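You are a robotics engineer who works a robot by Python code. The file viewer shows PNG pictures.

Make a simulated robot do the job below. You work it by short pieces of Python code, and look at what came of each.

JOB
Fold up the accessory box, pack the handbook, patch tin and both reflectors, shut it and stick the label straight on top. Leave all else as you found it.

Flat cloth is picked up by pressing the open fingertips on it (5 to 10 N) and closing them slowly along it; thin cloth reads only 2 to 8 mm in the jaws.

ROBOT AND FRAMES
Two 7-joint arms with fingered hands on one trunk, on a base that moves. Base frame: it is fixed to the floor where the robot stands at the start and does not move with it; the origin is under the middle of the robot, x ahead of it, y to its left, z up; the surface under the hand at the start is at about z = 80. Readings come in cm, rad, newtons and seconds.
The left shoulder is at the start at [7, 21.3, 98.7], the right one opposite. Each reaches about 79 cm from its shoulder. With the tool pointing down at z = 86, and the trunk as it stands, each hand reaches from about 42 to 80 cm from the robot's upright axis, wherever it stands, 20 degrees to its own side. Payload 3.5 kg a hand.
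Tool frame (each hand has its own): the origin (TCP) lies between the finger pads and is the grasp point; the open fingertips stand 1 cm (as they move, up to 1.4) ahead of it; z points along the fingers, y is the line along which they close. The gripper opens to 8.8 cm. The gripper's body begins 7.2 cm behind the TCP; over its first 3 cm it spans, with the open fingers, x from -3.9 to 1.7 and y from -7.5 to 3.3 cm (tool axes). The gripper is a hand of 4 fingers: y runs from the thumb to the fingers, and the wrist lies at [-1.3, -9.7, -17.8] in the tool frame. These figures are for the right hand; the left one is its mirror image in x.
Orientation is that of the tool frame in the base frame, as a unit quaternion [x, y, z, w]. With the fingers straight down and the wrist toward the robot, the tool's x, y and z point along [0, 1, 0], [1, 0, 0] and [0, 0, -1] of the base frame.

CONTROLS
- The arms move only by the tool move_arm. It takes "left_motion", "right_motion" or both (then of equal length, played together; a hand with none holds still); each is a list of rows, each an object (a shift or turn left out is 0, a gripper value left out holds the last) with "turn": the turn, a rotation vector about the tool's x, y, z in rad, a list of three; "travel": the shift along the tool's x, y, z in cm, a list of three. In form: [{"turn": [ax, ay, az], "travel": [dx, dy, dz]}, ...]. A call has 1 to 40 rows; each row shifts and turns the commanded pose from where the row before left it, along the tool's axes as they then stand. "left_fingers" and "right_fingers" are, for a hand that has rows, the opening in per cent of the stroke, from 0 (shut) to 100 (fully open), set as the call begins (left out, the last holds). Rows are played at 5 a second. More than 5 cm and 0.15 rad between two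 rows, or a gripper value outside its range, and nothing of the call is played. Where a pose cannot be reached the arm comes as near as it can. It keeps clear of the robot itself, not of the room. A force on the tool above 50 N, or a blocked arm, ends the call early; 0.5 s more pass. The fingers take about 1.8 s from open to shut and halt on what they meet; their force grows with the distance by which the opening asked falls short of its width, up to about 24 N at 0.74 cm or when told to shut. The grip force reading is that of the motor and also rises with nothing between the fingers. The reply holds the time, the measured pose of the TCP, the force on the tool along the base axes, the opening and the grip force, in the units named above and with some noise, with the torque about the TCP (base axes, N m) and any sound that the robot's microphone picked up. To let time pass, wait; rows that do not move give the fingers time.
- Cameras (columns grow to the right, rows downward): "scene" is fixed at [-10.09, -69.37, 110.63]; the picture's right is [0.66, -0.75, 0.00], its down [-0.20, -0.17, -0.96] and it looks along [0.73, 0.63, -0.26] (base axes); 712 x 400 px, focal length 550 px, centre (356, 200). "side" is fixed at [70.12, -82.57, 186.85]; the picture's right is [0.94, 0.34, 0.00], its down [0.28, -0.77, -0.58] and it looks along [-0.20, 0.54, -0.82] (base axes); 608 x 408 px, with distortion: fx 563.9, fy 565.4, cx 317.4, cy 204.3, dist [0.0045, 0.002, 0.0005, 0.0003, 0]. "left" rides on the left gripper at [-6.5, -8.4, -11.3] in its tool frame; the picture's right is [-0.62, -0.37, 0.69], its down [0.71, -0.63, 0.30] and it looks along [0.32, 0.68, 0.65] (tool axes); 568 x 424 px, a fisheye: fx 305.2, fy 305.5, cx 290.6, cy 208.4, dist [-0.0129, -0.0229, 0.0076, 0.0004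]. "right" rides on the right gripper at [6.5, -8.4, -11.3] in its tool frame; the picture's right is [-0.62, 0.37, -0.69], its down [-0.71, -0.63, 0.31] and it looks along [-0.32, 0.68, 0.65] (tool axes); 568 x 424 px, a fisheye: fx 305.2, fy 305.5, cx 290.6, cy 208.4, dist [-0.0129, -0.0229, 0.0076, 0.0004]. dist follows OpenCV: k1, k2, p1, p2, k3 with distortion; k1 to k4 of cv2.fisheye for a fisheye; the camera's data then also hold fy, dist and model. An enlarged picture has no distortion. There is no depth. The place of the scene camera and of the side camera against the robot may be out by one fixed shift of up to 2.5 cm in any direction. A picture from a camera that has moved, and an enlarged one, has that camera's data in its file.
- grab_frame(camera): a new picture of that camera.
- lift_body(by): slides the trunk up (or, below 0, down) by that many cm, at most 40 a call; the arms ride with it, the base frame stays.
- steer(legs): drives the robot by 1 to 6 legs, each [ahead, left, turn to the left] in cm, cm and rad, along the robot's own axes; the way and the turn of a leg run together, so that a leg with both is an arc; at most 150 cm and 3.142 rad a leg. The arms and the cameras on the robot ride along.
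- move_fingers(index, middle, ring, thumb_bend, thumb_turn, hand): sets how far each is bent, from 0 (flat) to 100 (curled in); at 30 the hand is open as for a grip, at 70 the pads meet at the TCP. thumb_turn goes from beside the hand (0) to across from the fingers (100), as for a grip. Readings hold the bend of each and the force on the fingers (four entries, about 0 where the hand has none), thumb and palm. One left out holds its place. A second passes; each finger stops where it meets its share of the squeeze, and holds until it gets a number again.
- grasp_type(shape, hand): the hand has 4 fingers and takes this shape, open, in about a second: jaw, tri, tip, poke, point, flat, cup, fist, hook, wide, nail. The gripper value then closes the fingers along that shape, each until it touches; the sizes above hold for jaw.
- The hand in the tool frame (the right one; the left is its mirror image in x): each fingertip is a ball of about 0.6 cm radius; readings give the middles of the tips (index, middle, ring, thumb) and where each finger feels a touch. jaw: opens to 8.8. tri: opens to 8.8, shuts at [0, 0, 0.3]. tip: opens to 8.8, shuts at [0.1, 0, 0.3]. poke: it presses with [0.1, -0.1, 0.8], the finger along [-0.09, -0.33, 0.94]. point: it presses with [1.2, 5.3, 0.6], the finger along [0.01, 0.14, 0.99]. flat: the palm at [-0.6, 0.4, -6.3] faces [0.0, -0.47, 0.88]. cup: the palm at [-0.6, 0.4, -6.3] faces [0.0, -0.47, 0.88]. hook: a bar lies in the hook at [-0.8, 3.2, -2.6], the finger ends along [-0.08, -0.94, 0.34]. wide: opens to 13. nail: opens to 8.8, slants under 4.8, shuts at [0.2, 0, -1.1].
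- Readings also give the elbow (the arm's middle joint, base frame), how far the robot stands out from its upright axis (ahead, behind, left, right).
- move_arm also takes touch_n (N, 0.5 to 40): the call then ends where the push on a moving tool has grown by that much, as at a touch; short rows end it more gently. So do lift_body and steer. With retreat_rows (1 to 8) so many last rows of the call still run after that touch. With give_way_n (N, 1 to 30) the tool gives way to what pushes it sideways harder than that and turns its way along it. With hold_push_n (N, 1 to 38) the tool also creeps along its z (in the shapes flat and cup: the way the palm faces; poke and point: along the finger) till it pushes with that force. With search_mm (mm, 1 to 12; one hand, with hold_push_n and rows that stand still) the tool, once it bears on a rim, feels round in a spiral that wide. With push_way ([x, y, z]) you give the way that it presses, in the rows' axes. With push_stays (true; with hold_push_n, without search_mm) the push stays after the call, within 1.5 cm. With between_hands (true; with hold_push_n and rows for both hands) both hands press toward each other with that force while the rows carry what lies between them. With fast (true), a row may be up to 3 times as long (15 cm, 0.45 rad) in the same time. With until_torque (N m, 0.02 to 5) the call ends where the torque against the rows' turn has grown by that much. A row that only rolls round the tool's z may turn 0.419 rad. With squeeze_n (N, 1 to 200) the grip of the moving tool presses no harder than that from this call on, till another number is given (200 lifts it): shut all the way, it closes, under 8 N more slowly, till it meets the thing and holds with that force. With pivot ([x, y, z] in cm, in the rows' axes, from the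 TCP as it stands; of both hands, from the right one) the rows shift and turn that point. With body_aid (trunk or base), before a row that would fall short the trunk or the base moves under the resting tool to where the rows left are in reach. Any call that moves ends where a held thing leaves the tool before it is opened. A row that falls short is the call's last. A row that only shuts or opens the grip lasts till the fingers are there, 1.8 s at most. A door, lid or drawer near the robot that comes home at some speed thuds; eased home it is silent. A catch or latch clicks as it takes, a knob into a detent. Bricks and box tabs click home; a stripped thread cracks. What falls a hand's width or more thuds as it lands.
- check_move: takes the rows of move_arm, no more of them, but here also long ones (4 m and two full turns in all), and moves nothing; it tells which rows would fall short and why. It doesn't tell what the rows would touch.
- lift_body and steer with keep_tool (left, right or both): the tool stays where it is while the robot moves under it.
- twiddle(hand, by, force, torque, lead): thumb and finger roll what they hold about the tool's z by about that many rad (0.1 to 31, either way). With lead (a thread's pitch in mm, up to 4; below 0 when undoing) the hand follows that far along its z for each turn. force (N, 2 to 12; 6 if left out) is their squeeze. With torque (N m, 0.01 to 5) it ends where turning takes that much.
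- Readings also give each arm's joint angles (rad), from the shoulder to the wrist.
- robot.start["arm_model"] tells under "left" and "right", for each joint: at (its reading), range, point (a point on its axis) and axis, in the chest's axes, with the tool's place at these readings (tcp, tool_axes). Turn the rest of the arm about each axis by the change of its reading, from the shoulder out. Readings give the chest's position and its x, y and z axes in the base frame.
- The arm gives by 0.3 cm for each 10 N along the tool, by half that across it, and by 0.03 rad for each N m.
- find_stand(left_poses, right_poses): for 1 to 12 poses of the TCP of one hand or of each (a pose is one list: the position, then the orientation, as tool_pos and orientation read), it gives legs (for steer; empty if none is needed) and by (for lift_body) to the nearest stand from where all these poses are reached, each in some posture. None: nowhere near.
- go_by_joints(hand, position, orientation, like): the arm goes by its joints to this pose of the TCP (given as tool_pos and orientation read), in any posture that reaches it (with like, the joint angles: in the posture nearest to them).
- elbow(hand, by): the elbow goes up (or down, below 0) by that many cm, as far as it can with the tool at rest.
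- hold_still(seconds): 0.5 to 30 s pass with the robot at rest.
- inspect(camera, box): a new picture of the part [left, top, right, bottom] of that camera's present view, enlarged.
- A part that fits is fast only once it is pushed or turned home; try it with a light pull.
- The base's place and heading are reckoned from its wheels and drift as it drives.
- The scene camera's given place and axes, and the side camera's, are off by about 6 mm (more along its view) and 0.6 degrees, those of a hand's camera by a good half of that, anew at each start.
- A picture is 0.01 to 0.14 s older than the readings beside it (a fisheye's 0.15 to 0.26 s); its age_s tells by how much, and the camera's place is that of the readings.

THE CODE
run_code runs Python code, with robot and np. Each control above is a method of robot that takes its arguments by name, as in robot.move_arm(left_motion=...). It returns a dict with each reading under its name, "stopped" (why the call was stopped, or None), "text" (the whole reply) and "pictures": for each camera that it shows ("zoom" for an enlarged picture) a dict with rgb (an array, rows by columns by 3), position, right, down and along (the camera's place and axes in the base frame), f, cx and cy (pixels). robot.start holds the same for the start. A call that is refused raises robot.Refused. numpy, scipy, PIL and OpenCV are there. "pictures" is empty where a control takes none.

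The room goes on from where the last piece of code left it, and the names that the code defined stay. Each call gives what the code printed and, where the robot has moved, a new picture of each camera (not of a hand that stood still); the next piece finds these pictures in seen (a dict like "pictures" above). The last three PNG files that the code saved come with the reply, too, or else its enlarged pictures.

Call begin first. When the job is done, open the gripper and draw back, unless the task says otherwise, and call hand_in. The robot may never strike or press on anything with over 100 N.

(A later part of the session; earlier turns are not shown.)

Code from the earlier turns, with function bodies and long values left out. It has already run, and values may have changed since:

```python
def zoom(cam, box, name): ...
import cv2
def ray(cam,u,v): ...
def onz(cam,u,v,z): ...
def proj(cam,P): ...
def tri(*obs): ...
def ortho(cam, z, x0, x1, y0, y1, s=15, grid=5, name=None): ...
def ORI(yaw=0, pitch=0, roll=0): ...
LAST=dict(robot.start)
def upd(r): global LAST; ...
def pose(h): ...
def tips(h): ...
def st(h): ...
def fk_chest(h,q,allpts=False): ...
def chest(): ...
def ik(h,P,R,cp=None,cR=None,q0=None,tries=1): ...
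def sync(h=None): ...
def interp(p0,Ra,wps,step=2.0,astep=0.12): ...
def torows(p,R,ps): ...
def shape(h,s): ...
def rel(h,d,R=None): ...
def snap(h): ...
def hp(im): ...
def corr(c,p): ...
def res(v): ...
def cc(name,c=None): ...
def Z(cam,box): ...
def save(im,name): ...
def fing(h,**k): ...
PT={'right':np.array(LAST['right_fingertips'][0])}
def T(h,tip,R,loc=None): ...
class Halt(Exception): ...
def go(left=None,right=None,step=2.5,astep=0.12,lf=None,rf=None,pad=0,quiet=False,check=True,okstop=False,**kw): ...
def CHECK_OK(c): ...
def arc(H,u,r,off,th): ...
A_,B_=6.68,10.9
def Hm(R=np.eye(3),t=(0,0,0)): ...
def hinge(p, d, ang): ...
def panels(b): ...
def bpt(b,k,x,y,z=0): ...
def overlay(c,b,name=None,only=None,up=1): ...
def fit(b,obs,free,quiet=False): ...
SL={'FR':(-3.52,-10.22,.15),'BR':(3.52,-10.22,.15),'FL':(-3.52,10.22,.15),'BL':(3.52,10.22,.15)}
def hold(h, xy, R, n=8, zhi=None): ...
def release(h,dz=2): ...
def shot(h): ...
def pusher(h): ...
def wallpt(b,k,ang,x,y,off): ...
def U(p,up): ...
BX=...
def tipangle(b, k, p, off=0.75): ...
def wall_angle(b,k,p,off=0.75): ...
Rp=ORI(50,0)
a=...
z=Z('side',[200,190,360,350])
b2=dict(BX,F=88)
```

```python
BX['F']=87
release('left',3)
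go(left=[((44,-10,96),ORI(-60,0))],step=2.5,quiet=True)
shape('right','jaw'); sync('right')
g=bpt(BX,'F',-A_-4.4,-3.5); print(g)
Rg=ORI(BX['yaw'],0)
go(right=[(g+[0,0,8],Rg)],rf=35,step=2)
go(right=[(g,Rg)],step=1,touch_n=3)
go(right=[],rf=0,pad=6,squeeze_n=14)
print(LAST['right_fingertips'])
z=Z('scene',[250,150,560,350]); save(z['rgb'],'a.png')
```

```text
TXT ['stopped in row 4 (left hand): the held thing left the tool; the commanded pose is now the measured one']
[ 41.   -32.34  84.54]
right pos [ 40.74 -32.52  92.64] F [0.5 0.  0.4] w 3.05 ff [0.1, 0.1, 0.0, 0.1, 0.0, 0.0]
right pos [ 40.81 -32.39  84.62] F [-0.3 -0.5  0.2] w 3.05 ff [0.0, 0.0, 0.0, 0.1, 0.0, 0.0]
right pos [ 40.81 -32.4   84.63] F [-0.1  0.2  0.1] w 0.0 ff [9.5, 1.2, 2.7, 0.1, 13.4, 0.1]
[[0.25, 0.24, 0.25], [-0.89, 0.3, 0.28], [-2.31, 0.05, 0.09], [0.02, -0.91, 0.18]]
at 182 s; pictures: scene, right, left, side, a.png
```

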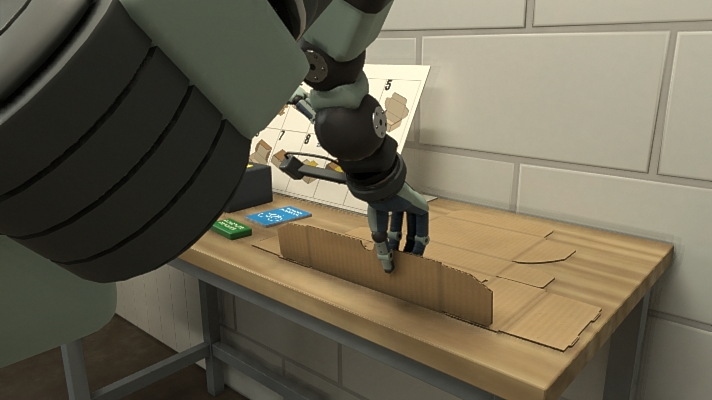

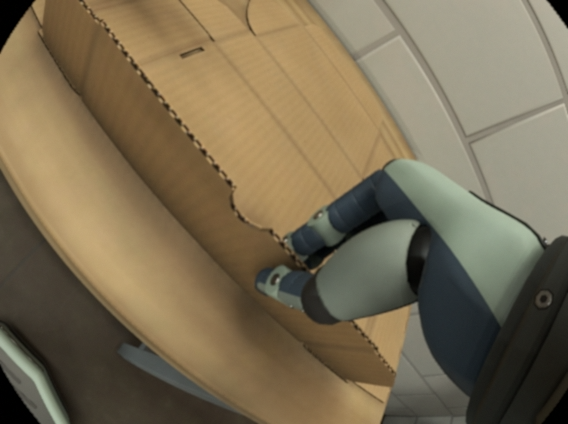

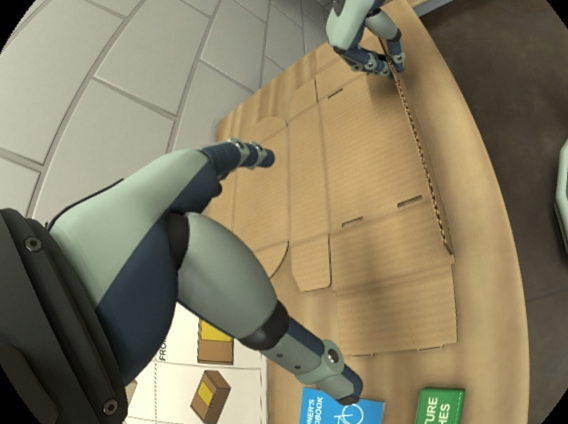

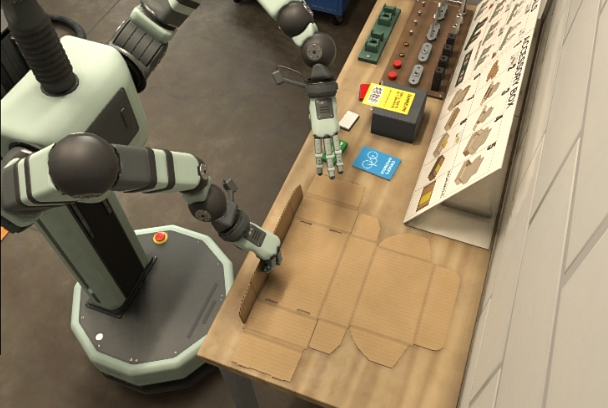

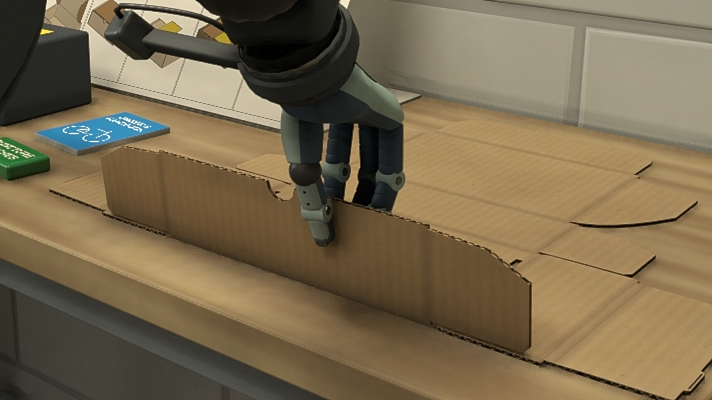

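```python
go(right=[rel('right',(-3,-13,0.1))],step=0.6)
def slots(c,b,which=('FR','BR','FL','BL'),rad=2.5,show=False):
    # find dark slots near their predicted places in a top view; returns observations for fit
    obs=[]; s=20
    for k in which:
        P=bpt(b,'base',*SL[k]); o=ortho(c,80.3,P[0]-rad-2.2,P[0]+rad+2.2,P[1]-rad-1.0,P[1]+rad+1.0,s=s,grid=0)
        g=np.log(cv2.cvtColor(o,cv2.COLOR_RGB2GRAY).astype(np.float32)+5)
        Tm=np.zeros((88,40),np.float32); Tm[44-27:44+27,20-4:20+4]=-1
        Tm=cv2.warpAffine(Tm,cv2.getRotationMatrix2D((19.5,43.5),b['yaw'],1),(40,88)); Tm=cv2.GaussianBlur(Tm,(0,0),2)
        res=cv2.matchTemplate(g,Tm,cv2.TM_CCOEFF_NORMED); _,mx,_,lc=cv2.minMaxLoc(res)
        Q=np.array([P[0]+rad+2.2-(lc[1]+44)/s,P[1]+rad+1.0-(lc[0]+20)/s,80.3])
        if show: print(k,round(mx,2),Q-P)
        if mx>0.7: obs.append((c,'base',SL[k],proj(c,Q)[0]))
    return obs
BX.update(x=44.6,y=-41.3,yaw=0)
z=Z('side',[160,210,420,408])
ob=slots(z,BX,show=True)
if len(ob)>=2: BX=fit(BX,ob,['x','y','yaw'])
overlay(z,BX,'a.png',up=1.5)
```

```text
right pos [ 37.7  -45.51  84.59] F [0.7 0.4 0.2] w 0.0 ff [7.2, 1.5, 3.5, 0.1, 12.3, 0.1]
FR 0.57 [-0.05 -0.65 -0.  ]
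BR 0.76 [ 0.   -0.55 -0.  ]
FL 0.7 [-0.3 -0.6 -0. ]
BL 0.77 [-0.3 -0.5 -0. ]
{'x': 44.45, 'y': -41.87, 'yaw': 0.81} res [ 0.1 -0.3 -0.   0.2 -0.   0.2]
at 187 s; pictures: scene, right, side, a.png
```

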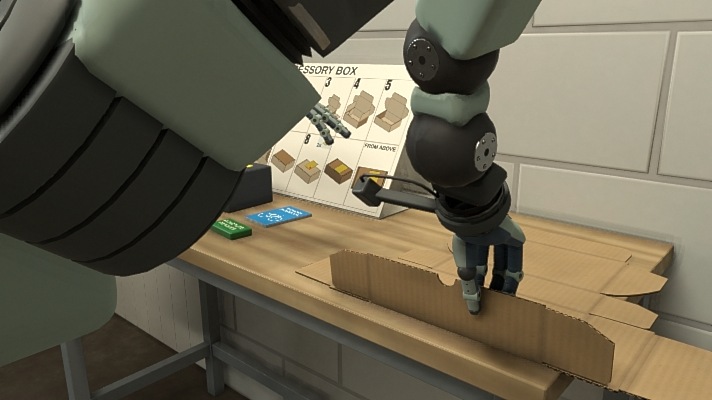

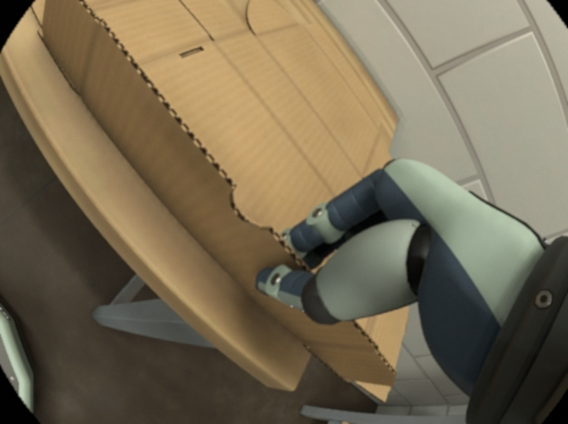

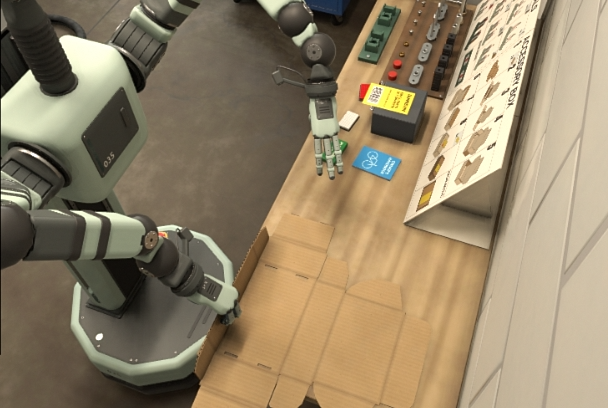

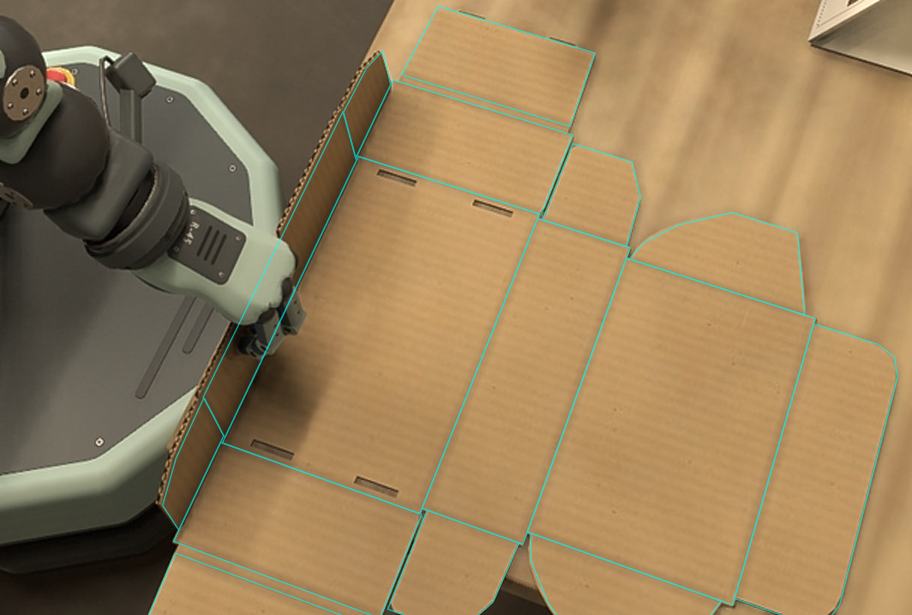

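```python
go(right=[rel('right',(0,-1,-0.1))],step=0.4)
go(right=[],rf=35,pad=4,okstop=True)
go(right=[rel('right',(0,0,10))],step=2,okstop=True)
go(right=[((42,-58,104),ORI(-50,0))],step=2.5)
robot.hold_still(seconds=0.5); c=shot('right')
ortho(c,0,-80,90,-200,-30,s=4,grid=10,name='a.png')
ortho(c,80,-40,90,-170,-30,s=5,grid=10,name='b.png')
```

```text
right pos [ 37.84 -46.49  84.45] F [-0.8  0.4 -0.2] w 0.0 ff [7.4, 1.5, 3.5, 0.1, 12.2, 0.0]
right pos [ 37.84 -46.49  84.44] F [-0.4 -0.3  0.4] w 3.0 ff [0.0, 0.0, 0.0, 0.1, 0.0, 0.0]
right pos [ 37.76 -46.41  94.57] F [-0.2  0.6 -0.1] w 3.0 ff [0.1, 0.0, 0.1, 0.0, 0.0, 0.0]
right pos [ 41.89 -57.99 103.9 ] F [-0.2 -0.2 -0.2] w 3.0 ff [0.0, 0.0, 0.0, 0.0, 0.0, 0.0]
at 194 s; pictures: scene, right, side, a.png, b.png
```

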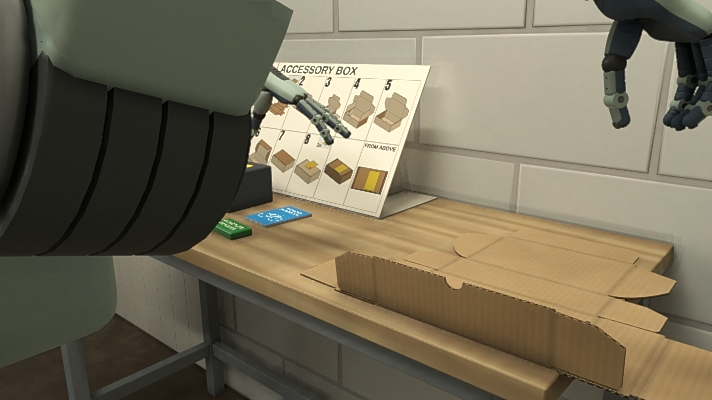

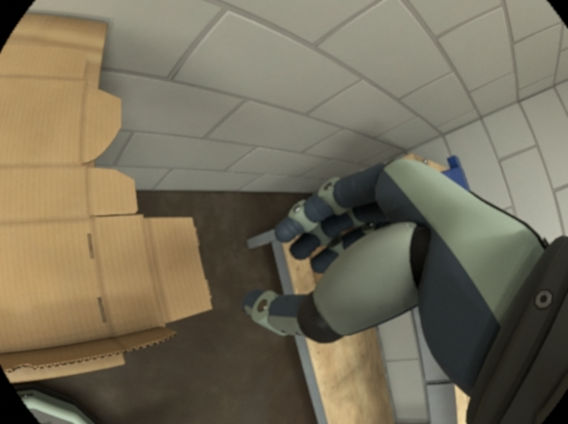

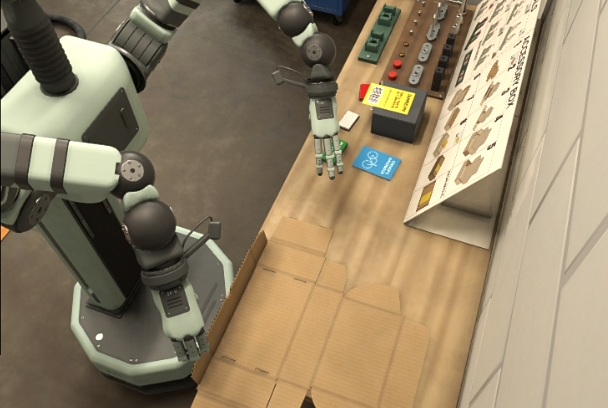

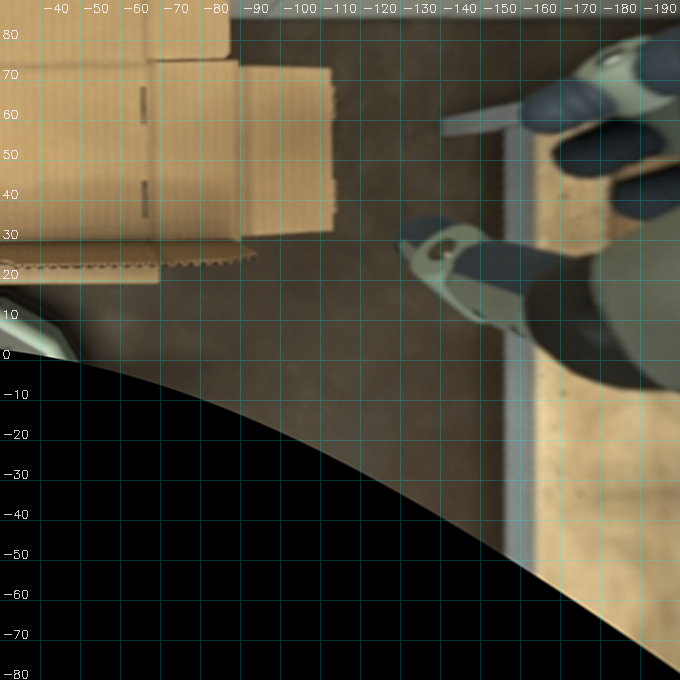

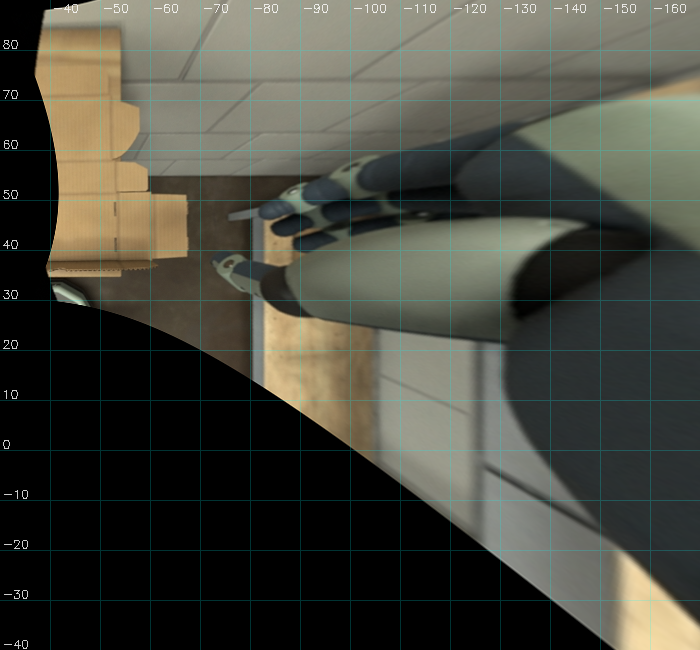

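```python
go(right=[((42,-58,104),ORI(40,10))],step=2.5,quiet=True)
r=upd(robot.steer(legs=[[5,-10,0]])); r=upd(robot.lift_body(by=-4)); sync(); print(r['robot x, y, heading'],r['chest position'])
shape('right','flat'); upd(robot.hold_still(seconds=1)); print(LAST['right_fingertips'],LAST['right_bend'])
BX.update(y=-42.87)
z=Z('side',[160,210,420,408])
BX=fit(BX,slots(z,BX,show=True),['x','y','yaw'])
overlay(shot('right'),BX,'a.png',up=2); overlay(shot('left'),BX,'b.png',up=2)
```

```text
[-1.89, -35.78, 0.003] [-1.58, -36.0, 102.77]
[[0.98, 8.12, -1.96], [-0.87, 8.86, -1.65], [-2.73, 8.23, -1.98], [3.39, 4.71, -3.98]] [0.0, 0.0, 0.0, 70.0, 0.0]
FR 0.63 [-0.05  0.   -0.  ]
BR 0.77 [-0.05  0.   -0.  ]
FL 0.65 [ 0.    0.05 -0.  ]
BL 0.77 [ 0.    0.05 -0.  ]
{'x': 44.43, 'y': -42.84, 'yaw': 0.66} res [ 0.1 -0.2 -0.1  0.3]
at 203 s; pictures: scene, right, left, side, a.png, b.png
```

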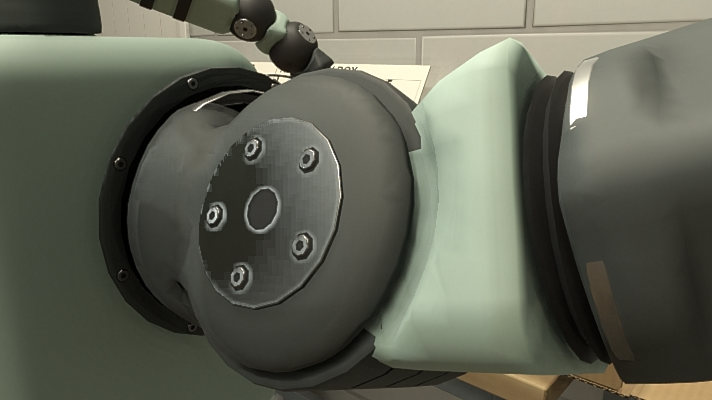

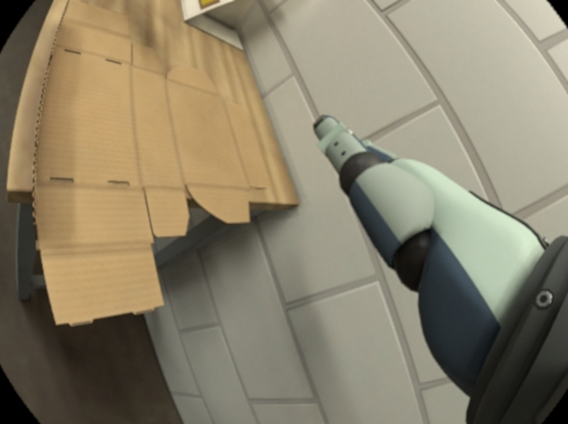

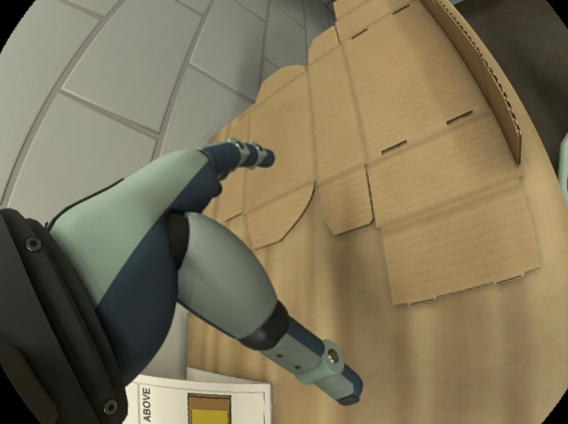

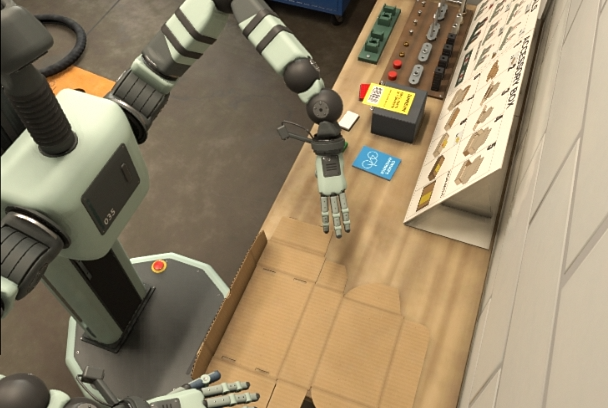

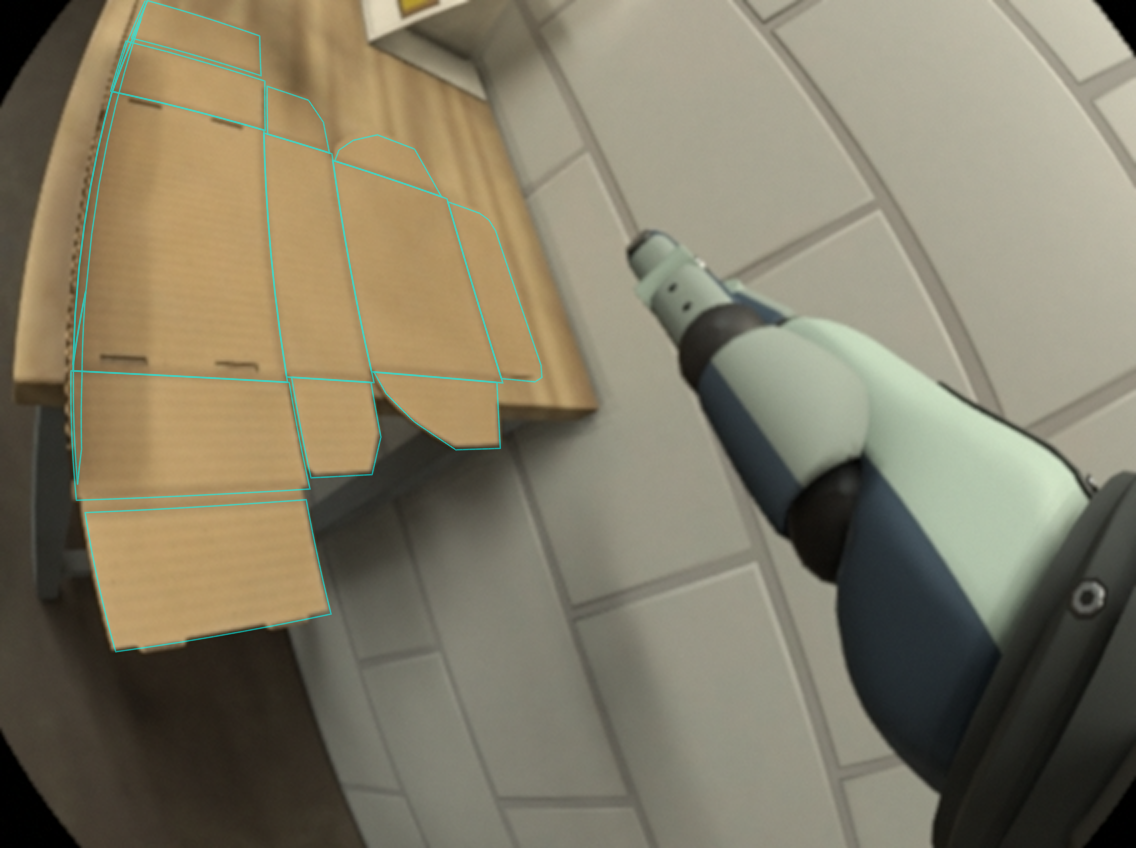

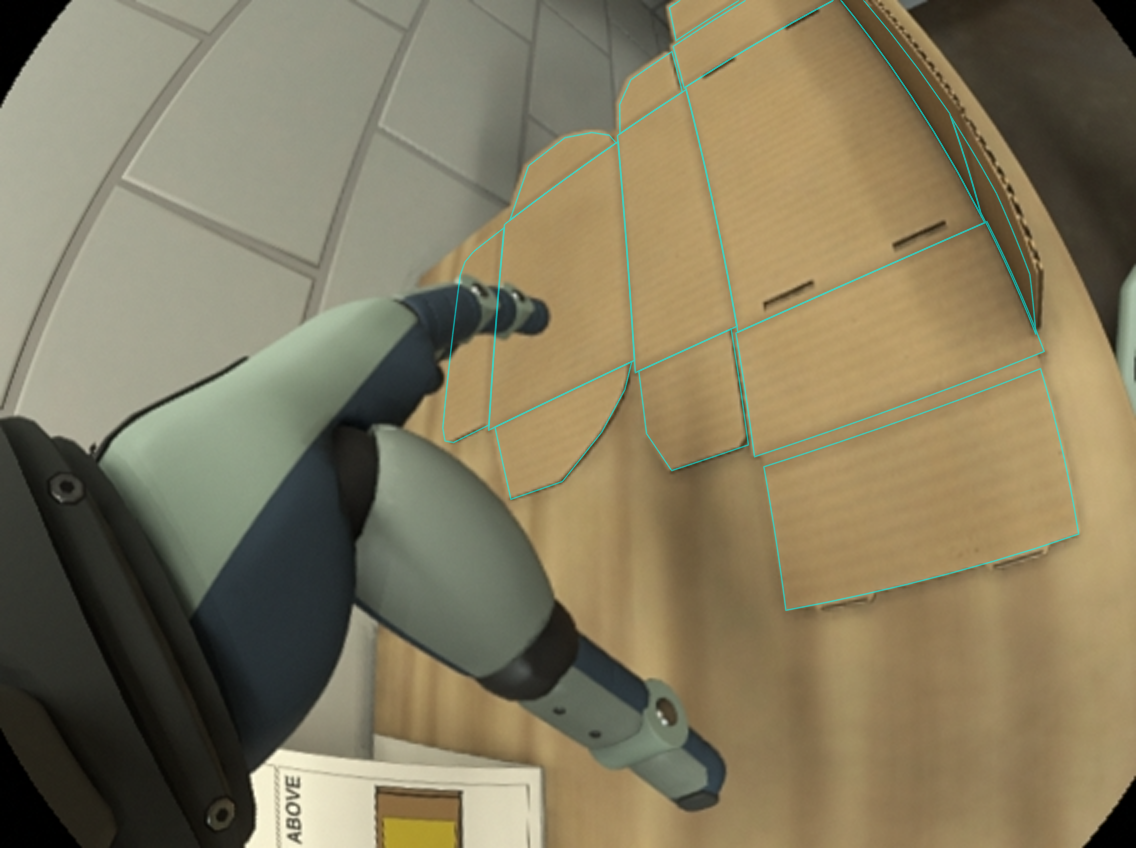

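```python
BX['F']=81
Rh=ORI(-85,-3.3)
go(left=[((44.5,-38,92),Rh),((44.5,-41.5,86),Rh)],step=2.5,quiet=True)
hold('left',(44.0,-41.5),Rh,n=13); print(tips('left'))
fing('right',index=0,middle=0,ring=0,thumb_bend=35,thumb_turn=100); upd(robot.hold_still(seconds=1)); print(LAST['right_fingertips'])
PT['right']=np.array(LAST['right_fingertips'][0])
def lidpath(B):
    k=min(1,B/38); r=np.interp(B,[0,25,70],[3.0,3.0,0.8])
    bb=dict(BX,B=B,lid=20*k,dR=19*k*r/3)
    p=bpt(bb,'dR',A_+13.5,-9.75-r,-0.8)
    return T('right',p,ORI(np.interp(B,[0,30,80],[65,68,88]),np.interp(B,[0,60,128],[28,25,15])))
for B in (0,20,40,60,80,100,128):
    P,R=lidpath(B); q,e,pts=ik('right',P,R); print(B,P+R@PT['right'],round(e,2),q,pts[5])
```

```text
TXT ['stopped in row 12 (left hand): TOUCH']
left pos [ 43.88 -41.63  79.79] F [-1.2  2.9 12.8] w 12.18 ff [8.3, 0.1, 0.0, 0.0, 4.9, 0.0]
[[ 43.27 -48.77  80.58]
 [ 45.5  -50.65  81.24]
 [ 47.34 -49.7   81.45]
 [ 44.51 -35.24  80.81]]
[[0.98, 8.12, -1.96], [-0.87, 8.86, -1.65], [-2.73, 8.23, -1.98], [6.67, -1.54, -1.95]]
0 [ 64.76 -55.36  79.35] 0.0 [ 1.33  0.6   1.17  0.52 -0.17 -1.12 -1.68] [ 57.   -77.29  84.96]
20 [ 63.54 -55.46  85.68] 0.0 [ 1.56  0.7   0.87  0.74 -0.46 -1.05 -1.37] [ 56.6  -77.57  91.69]
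40 [ 59.94 -54.81  90.26] 0.0 [ 1.8   0.77  0.66  0.96 -0.55 -1.04 -1.29] [ 54.99 -77.33  96.68]
60 [ 56.34 -53.84  92.56] 0.0 [ 1.89  0.78  0.62  1.03 -0.57 -1.15 -1.3 ] [ 54.58 -76.72  99.37]
80 [ 51.89 -53.37  93.57] 0.0 [ 2.04  0.8   0.56  1.18 -0.39 -1.23 -1.48] [ 53.36 -75.89 101.55]
100 [ 47.26 -53.43  92.99] 0.0 [ 2.29  0.78  0.18  1.44 -0.59 -1.09 -1.42] [ 48.74 -75.51 102.1 ]
128 [ 41.7  -53.49  89.62] 0.0 [ 2.21  1.15  0.8   1.72  0.64 -0.92 -2.18] [ 43.2  -74.86 100.29]
at 213 s; pictures: scene, right, left, side
```

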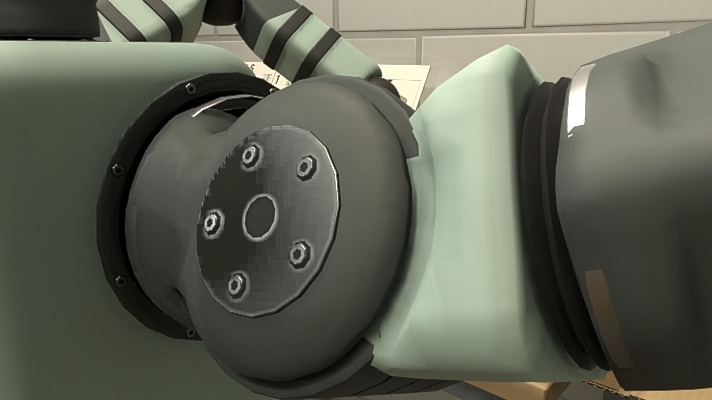

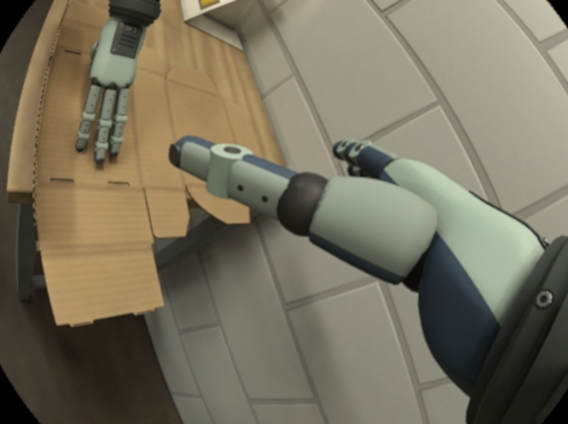

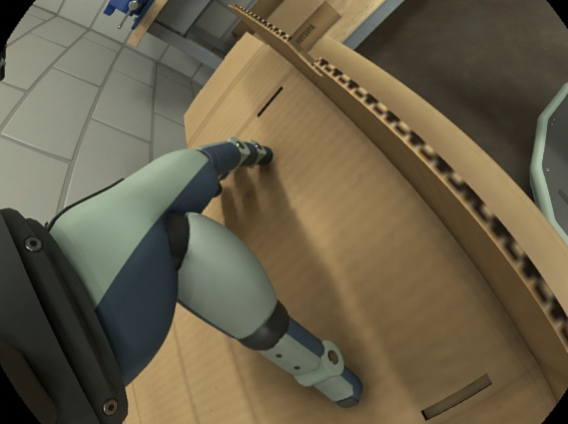

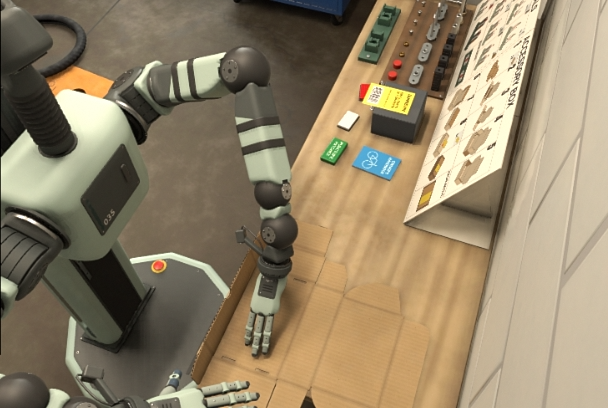

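```python
print(LAST['right_bend'])
shape('right','wide'); upd(robot.hold_still(seconds=1)); fing('right',index=0,middle=0,ring=0,thumb_bend=20,thumb_turn=100); upd(robot.hold_still(seconds=1)); print(LAST['right_fingertips'],LAST['right_bend'])
PT['right']=np.array(LAST['right_fingertips'][0]); sync('right')
P,R=lidpath(0)
go(right=[(P+[-1,-6,14],R),(P+[-1,-5.5,-0.6],R)],step=2.5)
go(right=[(P+[0,0,-0.6],R)],step=0.6,touch_n=2.5)
print(tips('right'))
overlay(shot('right'),BX,'a.png',up=2)
```

```text
[0.0, 0.0, 0.0, 32.0, 37.0]
[[0.99, 8.1, -1.96], [-0.91, 8.11, -1.01], [-2.67, 8.17, -2.03], [0.07, -5.74, -0.18]] [0.0, 8.0, 0.0, 27.0, 98.0]
Traceback (most recent call last):
  File "code37", line 6, in <module>
    go(right=[(P+[-1,-6,14],R),(P+[-1,-5.5,-0.6],R)],step=2.5)
    ~~^^^^^^^^^^^^^^^^^^^^^^^^^^^^^^^^^^^^^^^^^^^^^^^^^^^^^^^^
  File "code20", line 13, in go
    if 'short' in c and not CHECK_OK(c): raise Halt('CHECK: '+c)
                                         ^^^^^^^^^^^^^^^^^^^^^^^
Halt: CHECK: right hand would fall short: row 14 (row 14: the arm is stretched; short by 1.2 cm and 0.0 rad; the last pose is in reach with the trunk moved by -5.0 cm; with body_aid the robot looks for a place from which the rows are in reach)
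right fingertips at the last pose, as now bent (base frame): [[63.8, -60.9, 78.8], [65.7, -61.3, 77.9], [67.2, -62.4, 78.8], [59.9, -71.5, 70.6]]
at 217 s; pictures: scene, right, side
```

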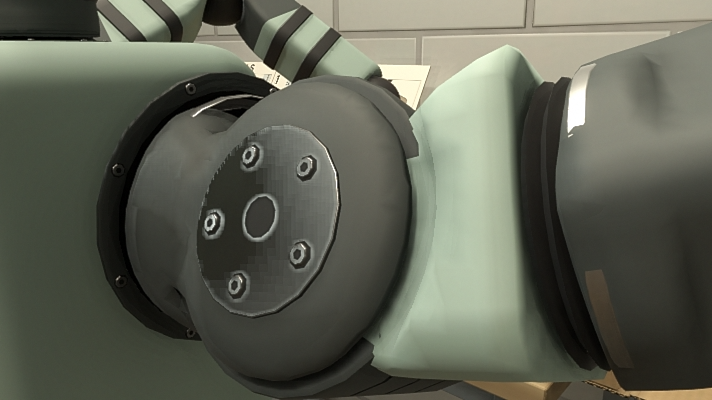

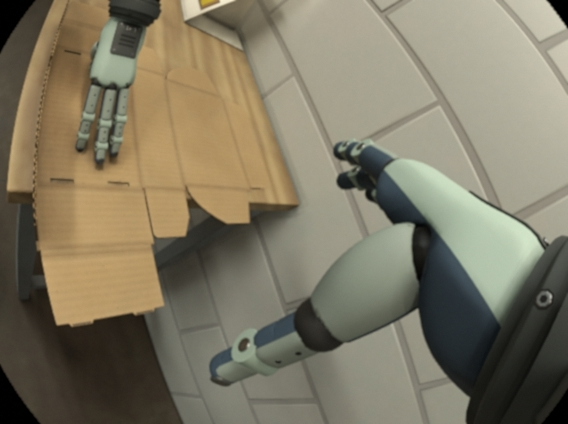

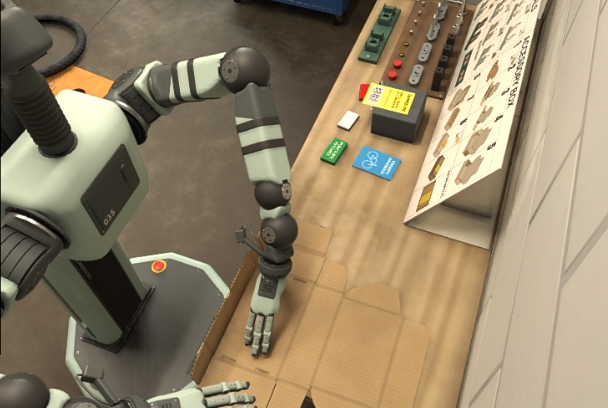

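```python
fing('right',middle=0)
R1=ORI(60,28); tp=P+R@PT['right']
go(right=[T('right',tp+[-2,-5,14],R1),T('right',tp+[-1.5,-4.0,1.5],R1)],step=2.5)
go(right=[T('right',tp+[-1.5,-4.0,-1.0],R1),T('right',tp+[0,0,-1.0],R)],step=0.6,touch_n=2.5)
print(tips('right'))
overlay(shot('right'),BX,'a.png',up=2)
```

```text
right pos [ 61.   -65.23  75.39] F [-0.6 -0.5  0. ] w 12.46 ff [0.1, 0.0, 0.0, 0.0, 0.0, 0.1]
right pos [ 63.14 -61.49  72.8 ] F [-0.8 -0.2 -0.4] w 12.46 ff [0.0, 0.0, 0.0, 0.0, 0.1, 0.1]
[[ 64.84 -55.45  78.44]
 [ 66.97 -55.41  78.39]
 [ 68.21 -56.92  78.41]
 [ 60.9  -66.14  70.29]]
at 225 s; pictures: scene, right, side, a.png
```

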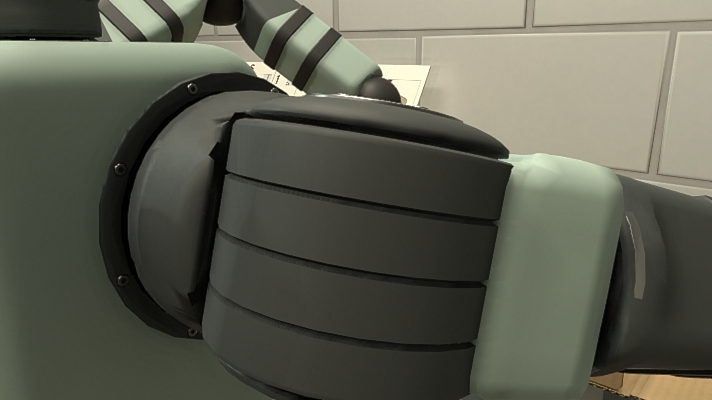

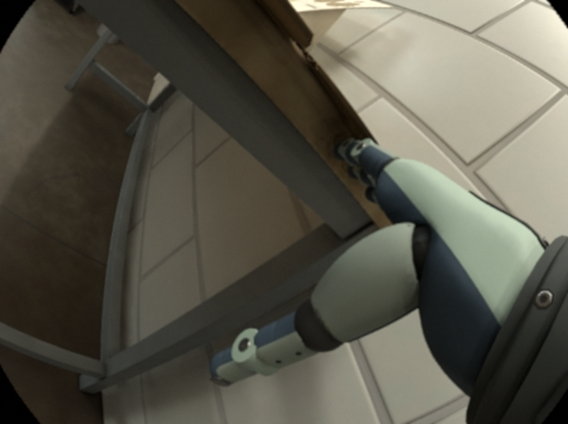

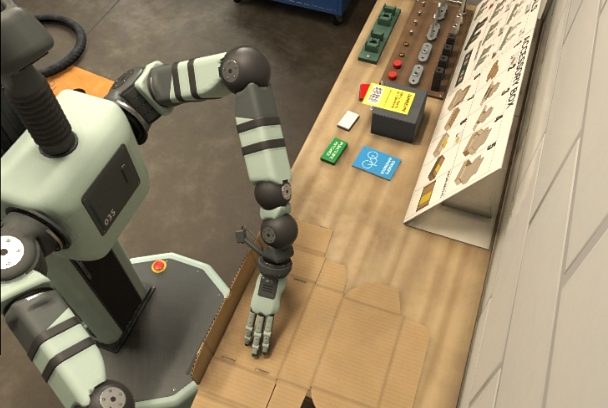

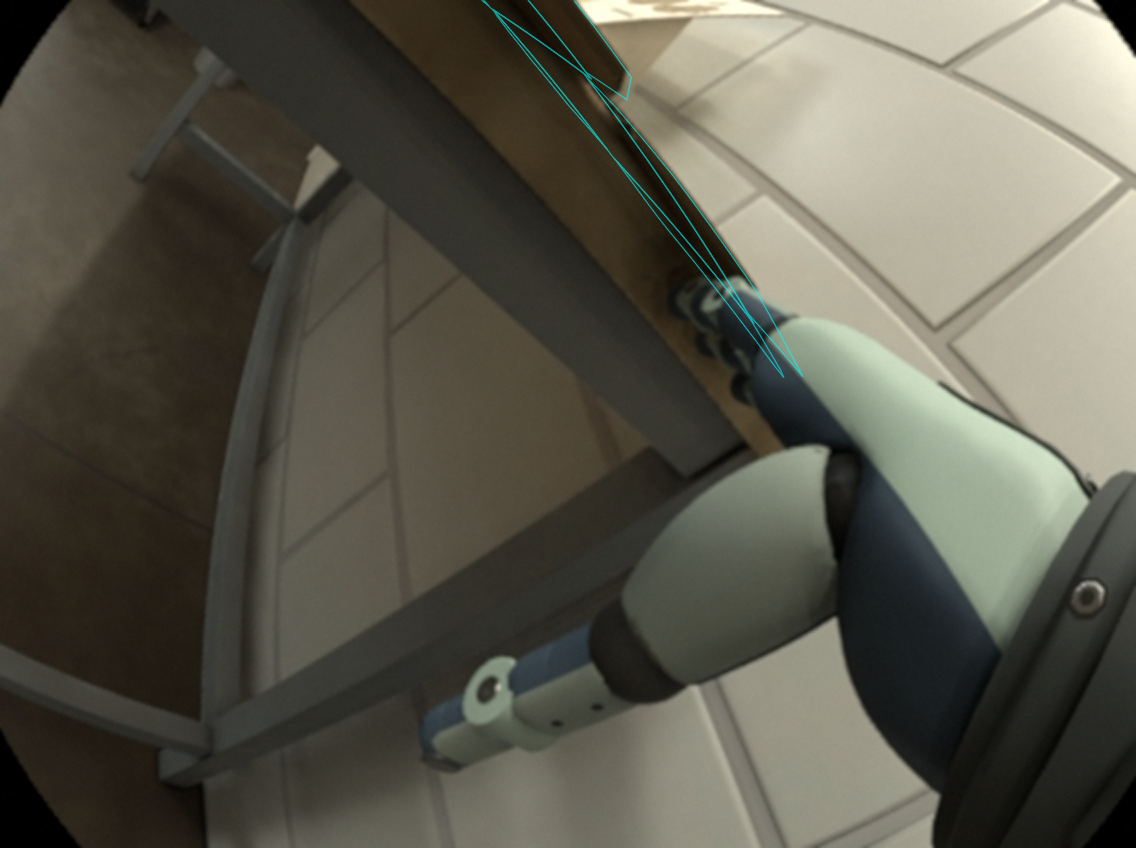

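```python
go(right=[lidpath(B) for B in (0,5,10,18,26,35)],step=0.5,touch_n=6)
print(LAST['left_contact_force'],LAST.get('right_touch'))
b2=dict(BX,B=35,lid=19,dR=17)
overlay(shot('right'),b2,'a.png',up=2); z=Z('side',[160,210,420,408]); overlay(z,b2,'b.png',up=1.5)
```

```text
right pos [ 59.75 -61.49  83.94] F [ 1.9 -2.8 -2. ] w 11.95 ff [3.0, 0.0, 0.0, 0.0, 0.0, 0.1]
[-0.6, 3.2, 13.9] [[1.3, 8.18, -1.68], None, None, None]
at 231 s; pictures: scene, right, side, a.png, b.png
```

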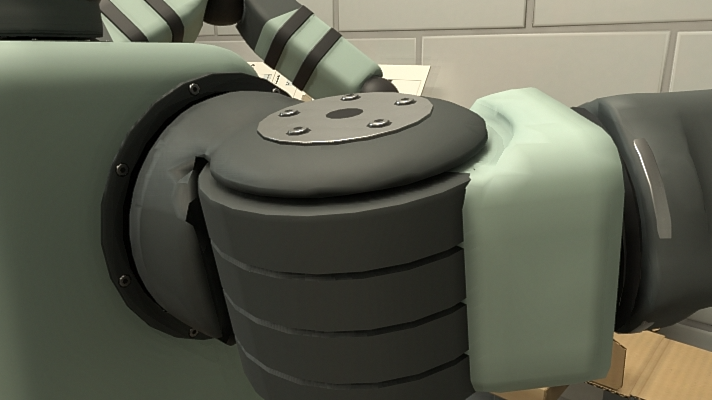

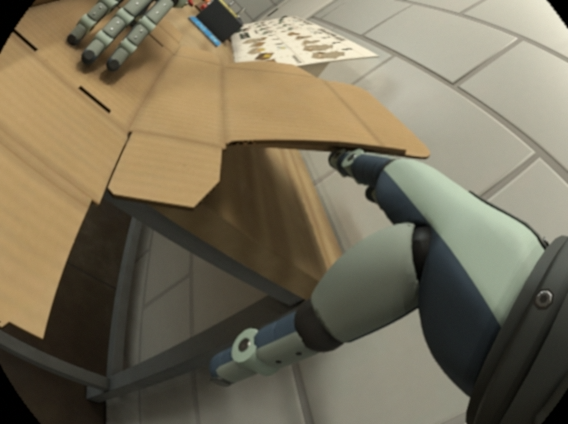

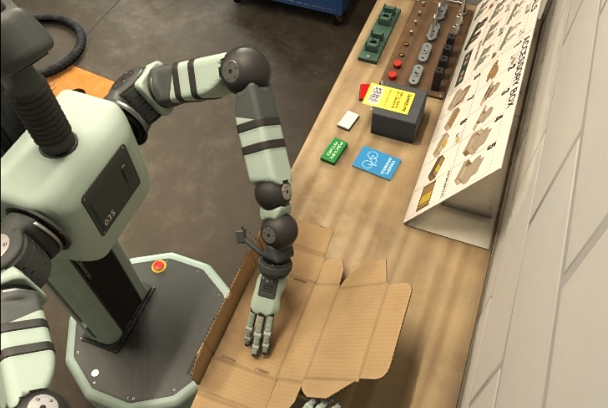

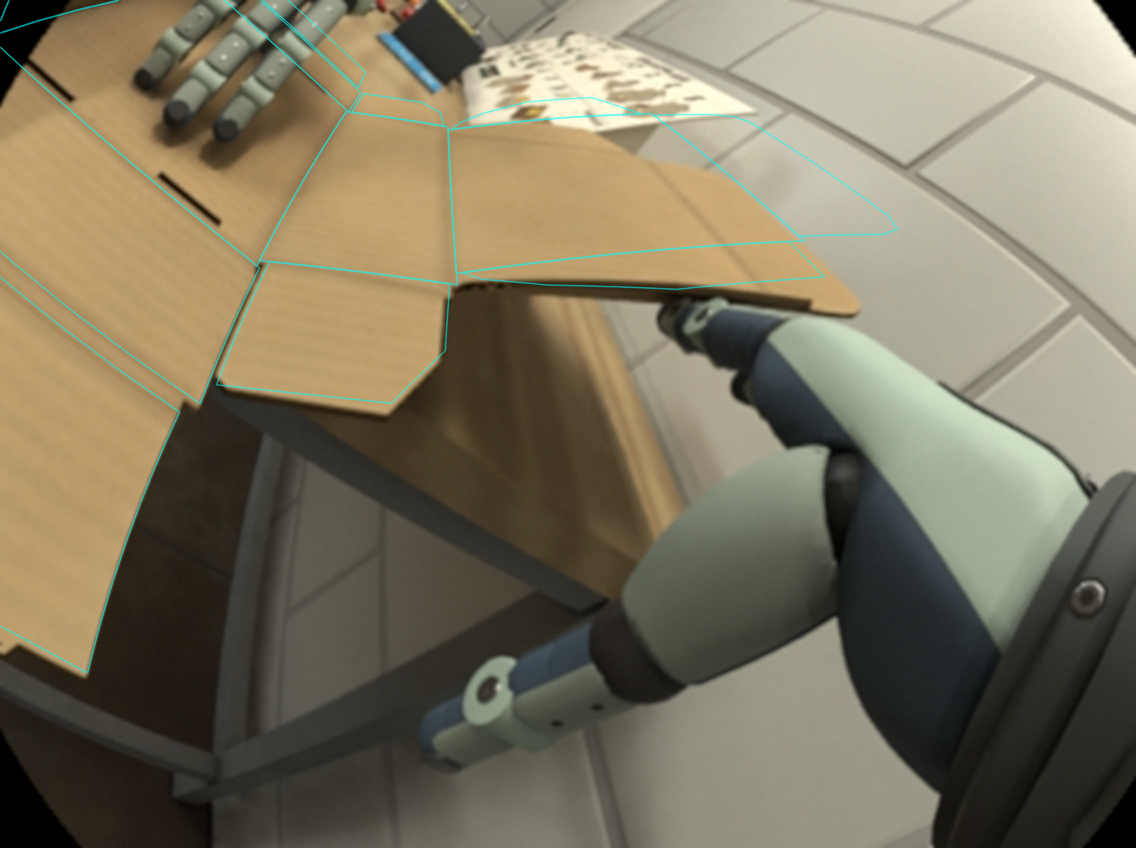

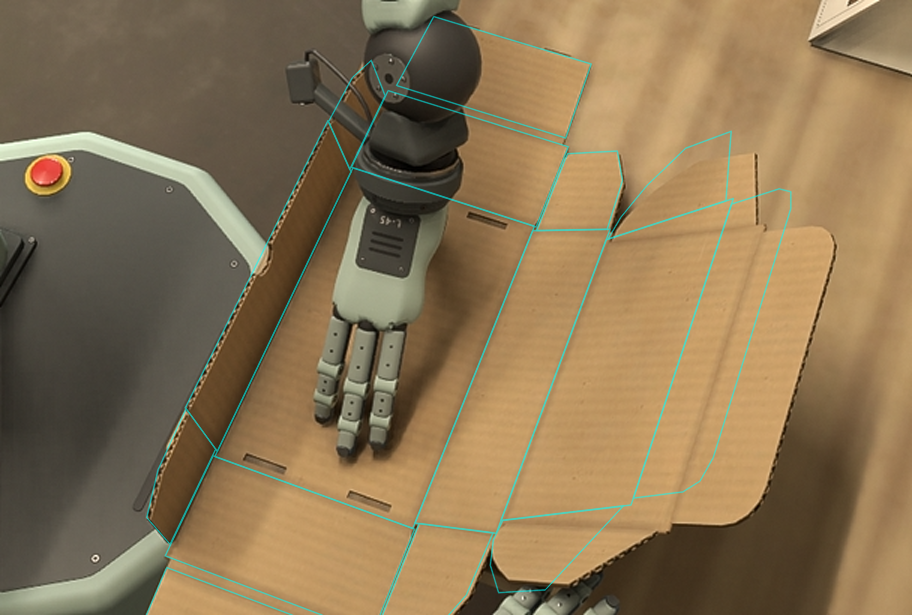

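```python
def lidp(B,r,lid=None,yaw=None,pitch=None,d=13.5):
    k=min(1,B/38); bb=dict(BX,B=B,lid=10*k if lid is None else lid)
    p=bpt(bb,'lid',A_+d,-9.75-r,-0.8)
    return T('right',p,ORI(np.interp(B,[0,30,80],[70,74,88]) if yaw is None else yaw,np.interp(B,[0,60,128],[30,27,15]) if pitch is None else pitch))
go(right=[lidp(30,2.4),lidp(17,2.4),lidp(15,1.2),lidp(16,-1.5)],step=0.6,touch_n=6)
print(tips('right'),LAST.get('right_touch'))
go(right=[lidp(B,-1.5) for B in (25,35,45,55)],step=0.6,touch_n=6)
print(LAST['left_contact_force'],LAST.get('right_touch'))
b2=dict(BX,B=55,lid=10,dR=17)
overlay(shot('right'),b2,'a.png',up=2); z=Z('side',[160,210,420,408]); overlay(z,b2,'b.png',up=1.5)
```

```text
right pos [ 63.34 -60.98  78.64] F [ 0.5 -0.4 -0.4] w 12.25 ff [0.2, 0.4, 0.0, 0.0, 0.0, 0.0]
  TXT ['right hand out of reach, approached as far as the arm can: row 13 (row 13: the arm is stretched; short by 0.6 cm and 0.0 rad)']
Traceback (most recent call last):
  File "code40", line 6, in <module>
    go(right=[lidp(30,2.4),lidp(17,2.4),lidp(15,1.2),lidp(16,-1.5)],step=0.6,touch_n=6)
    ~~^^^^^^^^^^^^^^^^^^^^^^^^^^^^^^^^^^^^^^^^^^^^^^^^^^^^^^^^^^^^^^^^^^^^^^^^^^^^^^^^^
  File "code20", line 31, in go
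    if bad: raise Halt('out of reach')
            ^^^^^^^^^^^^^^^^^^^^^^^^^^
Halt: out of reach
at 234 s; pictures: scene, right, side
```

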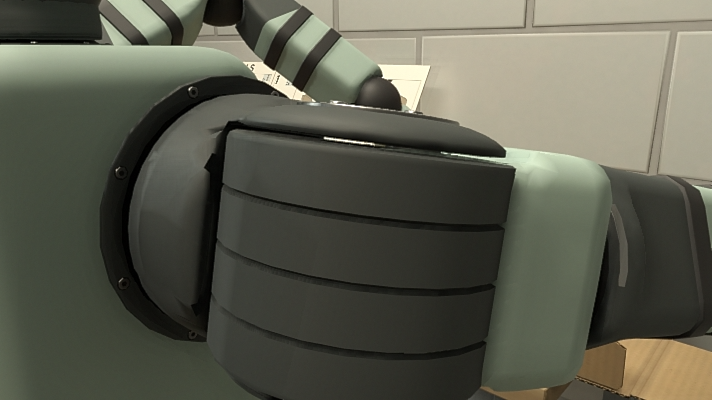

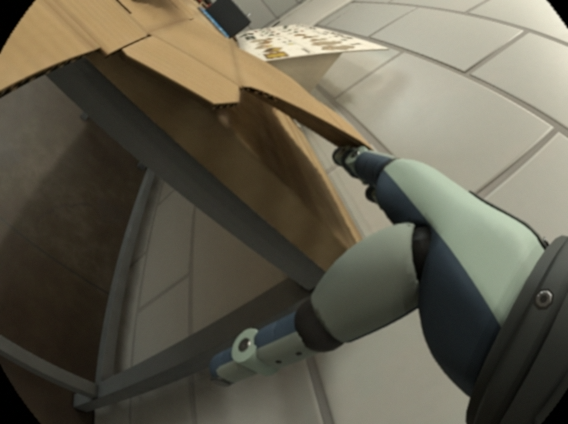

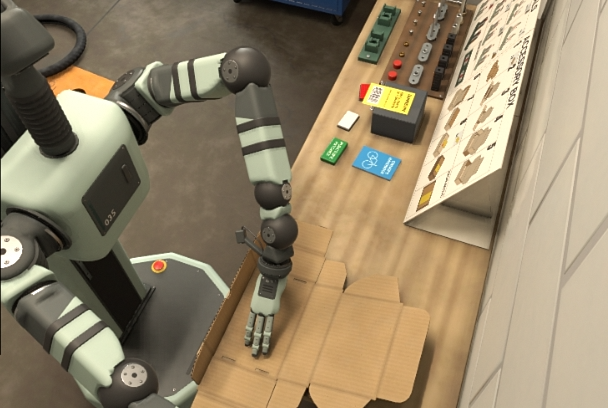

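```python
print(tips('right'))
go(right=[lidp(16,1.2,yaw=66),lidp(16,-1.5,yaw=66)],step=0.6,touch_n=6)
print(tips('right'),LAST.get('right_touch'))
go(right=[lidp(25,-1.5,yaw=68),lidp(35,-1.5,yaw=72),lidp(45,-1.5),lidp(55,-1.5)],step=0.6,touch_n=6)
print(LAST['left_contact_force'],LAST.get('right_touch'))
b2=dict(BX,B=55,lid=10,dR=17)
overlay(shot('right'),b2,'a.png',up=2); z=Z('side',[160,210,420,408]); overlay(z,b2,'b.png',up=1.5)
```

```text
[[ 64.33 -54.98  84.01]
 [ 66.27 -54.55  84.38]
 [ 67.7  -55.88  84.39]
 [ 61.77 -65.84  76.02]]
right pos [ 62.75 -56.79  78.01] F [ 0.3 -0.9 -1.3] w 12.47 ff [1.3, 0.1, 0.0, 0.1, 0.1, 0.1]
[[ 64.44 -50.9   83.86]
 [ 66.44 -50.81  83.79]
 [ 67.7  -52.3   83.79]
 [ 60.6  -61.4   75.35]] [[1.14, 4.56, -5.61], None, None, None]
right pos [ 58.46 -57.15  86.14] F [ 2.3 -1.7  0.2] w 12.3 ff [1.9, 0.0, 0.1, 0.0, 0.1, 0.1]
[-0.5, 2.0, 12.8] [[1.66, 6.66, -3.11], None, None, None]
at 241 s; pictures: scene, right, side, a.png, b.png
```

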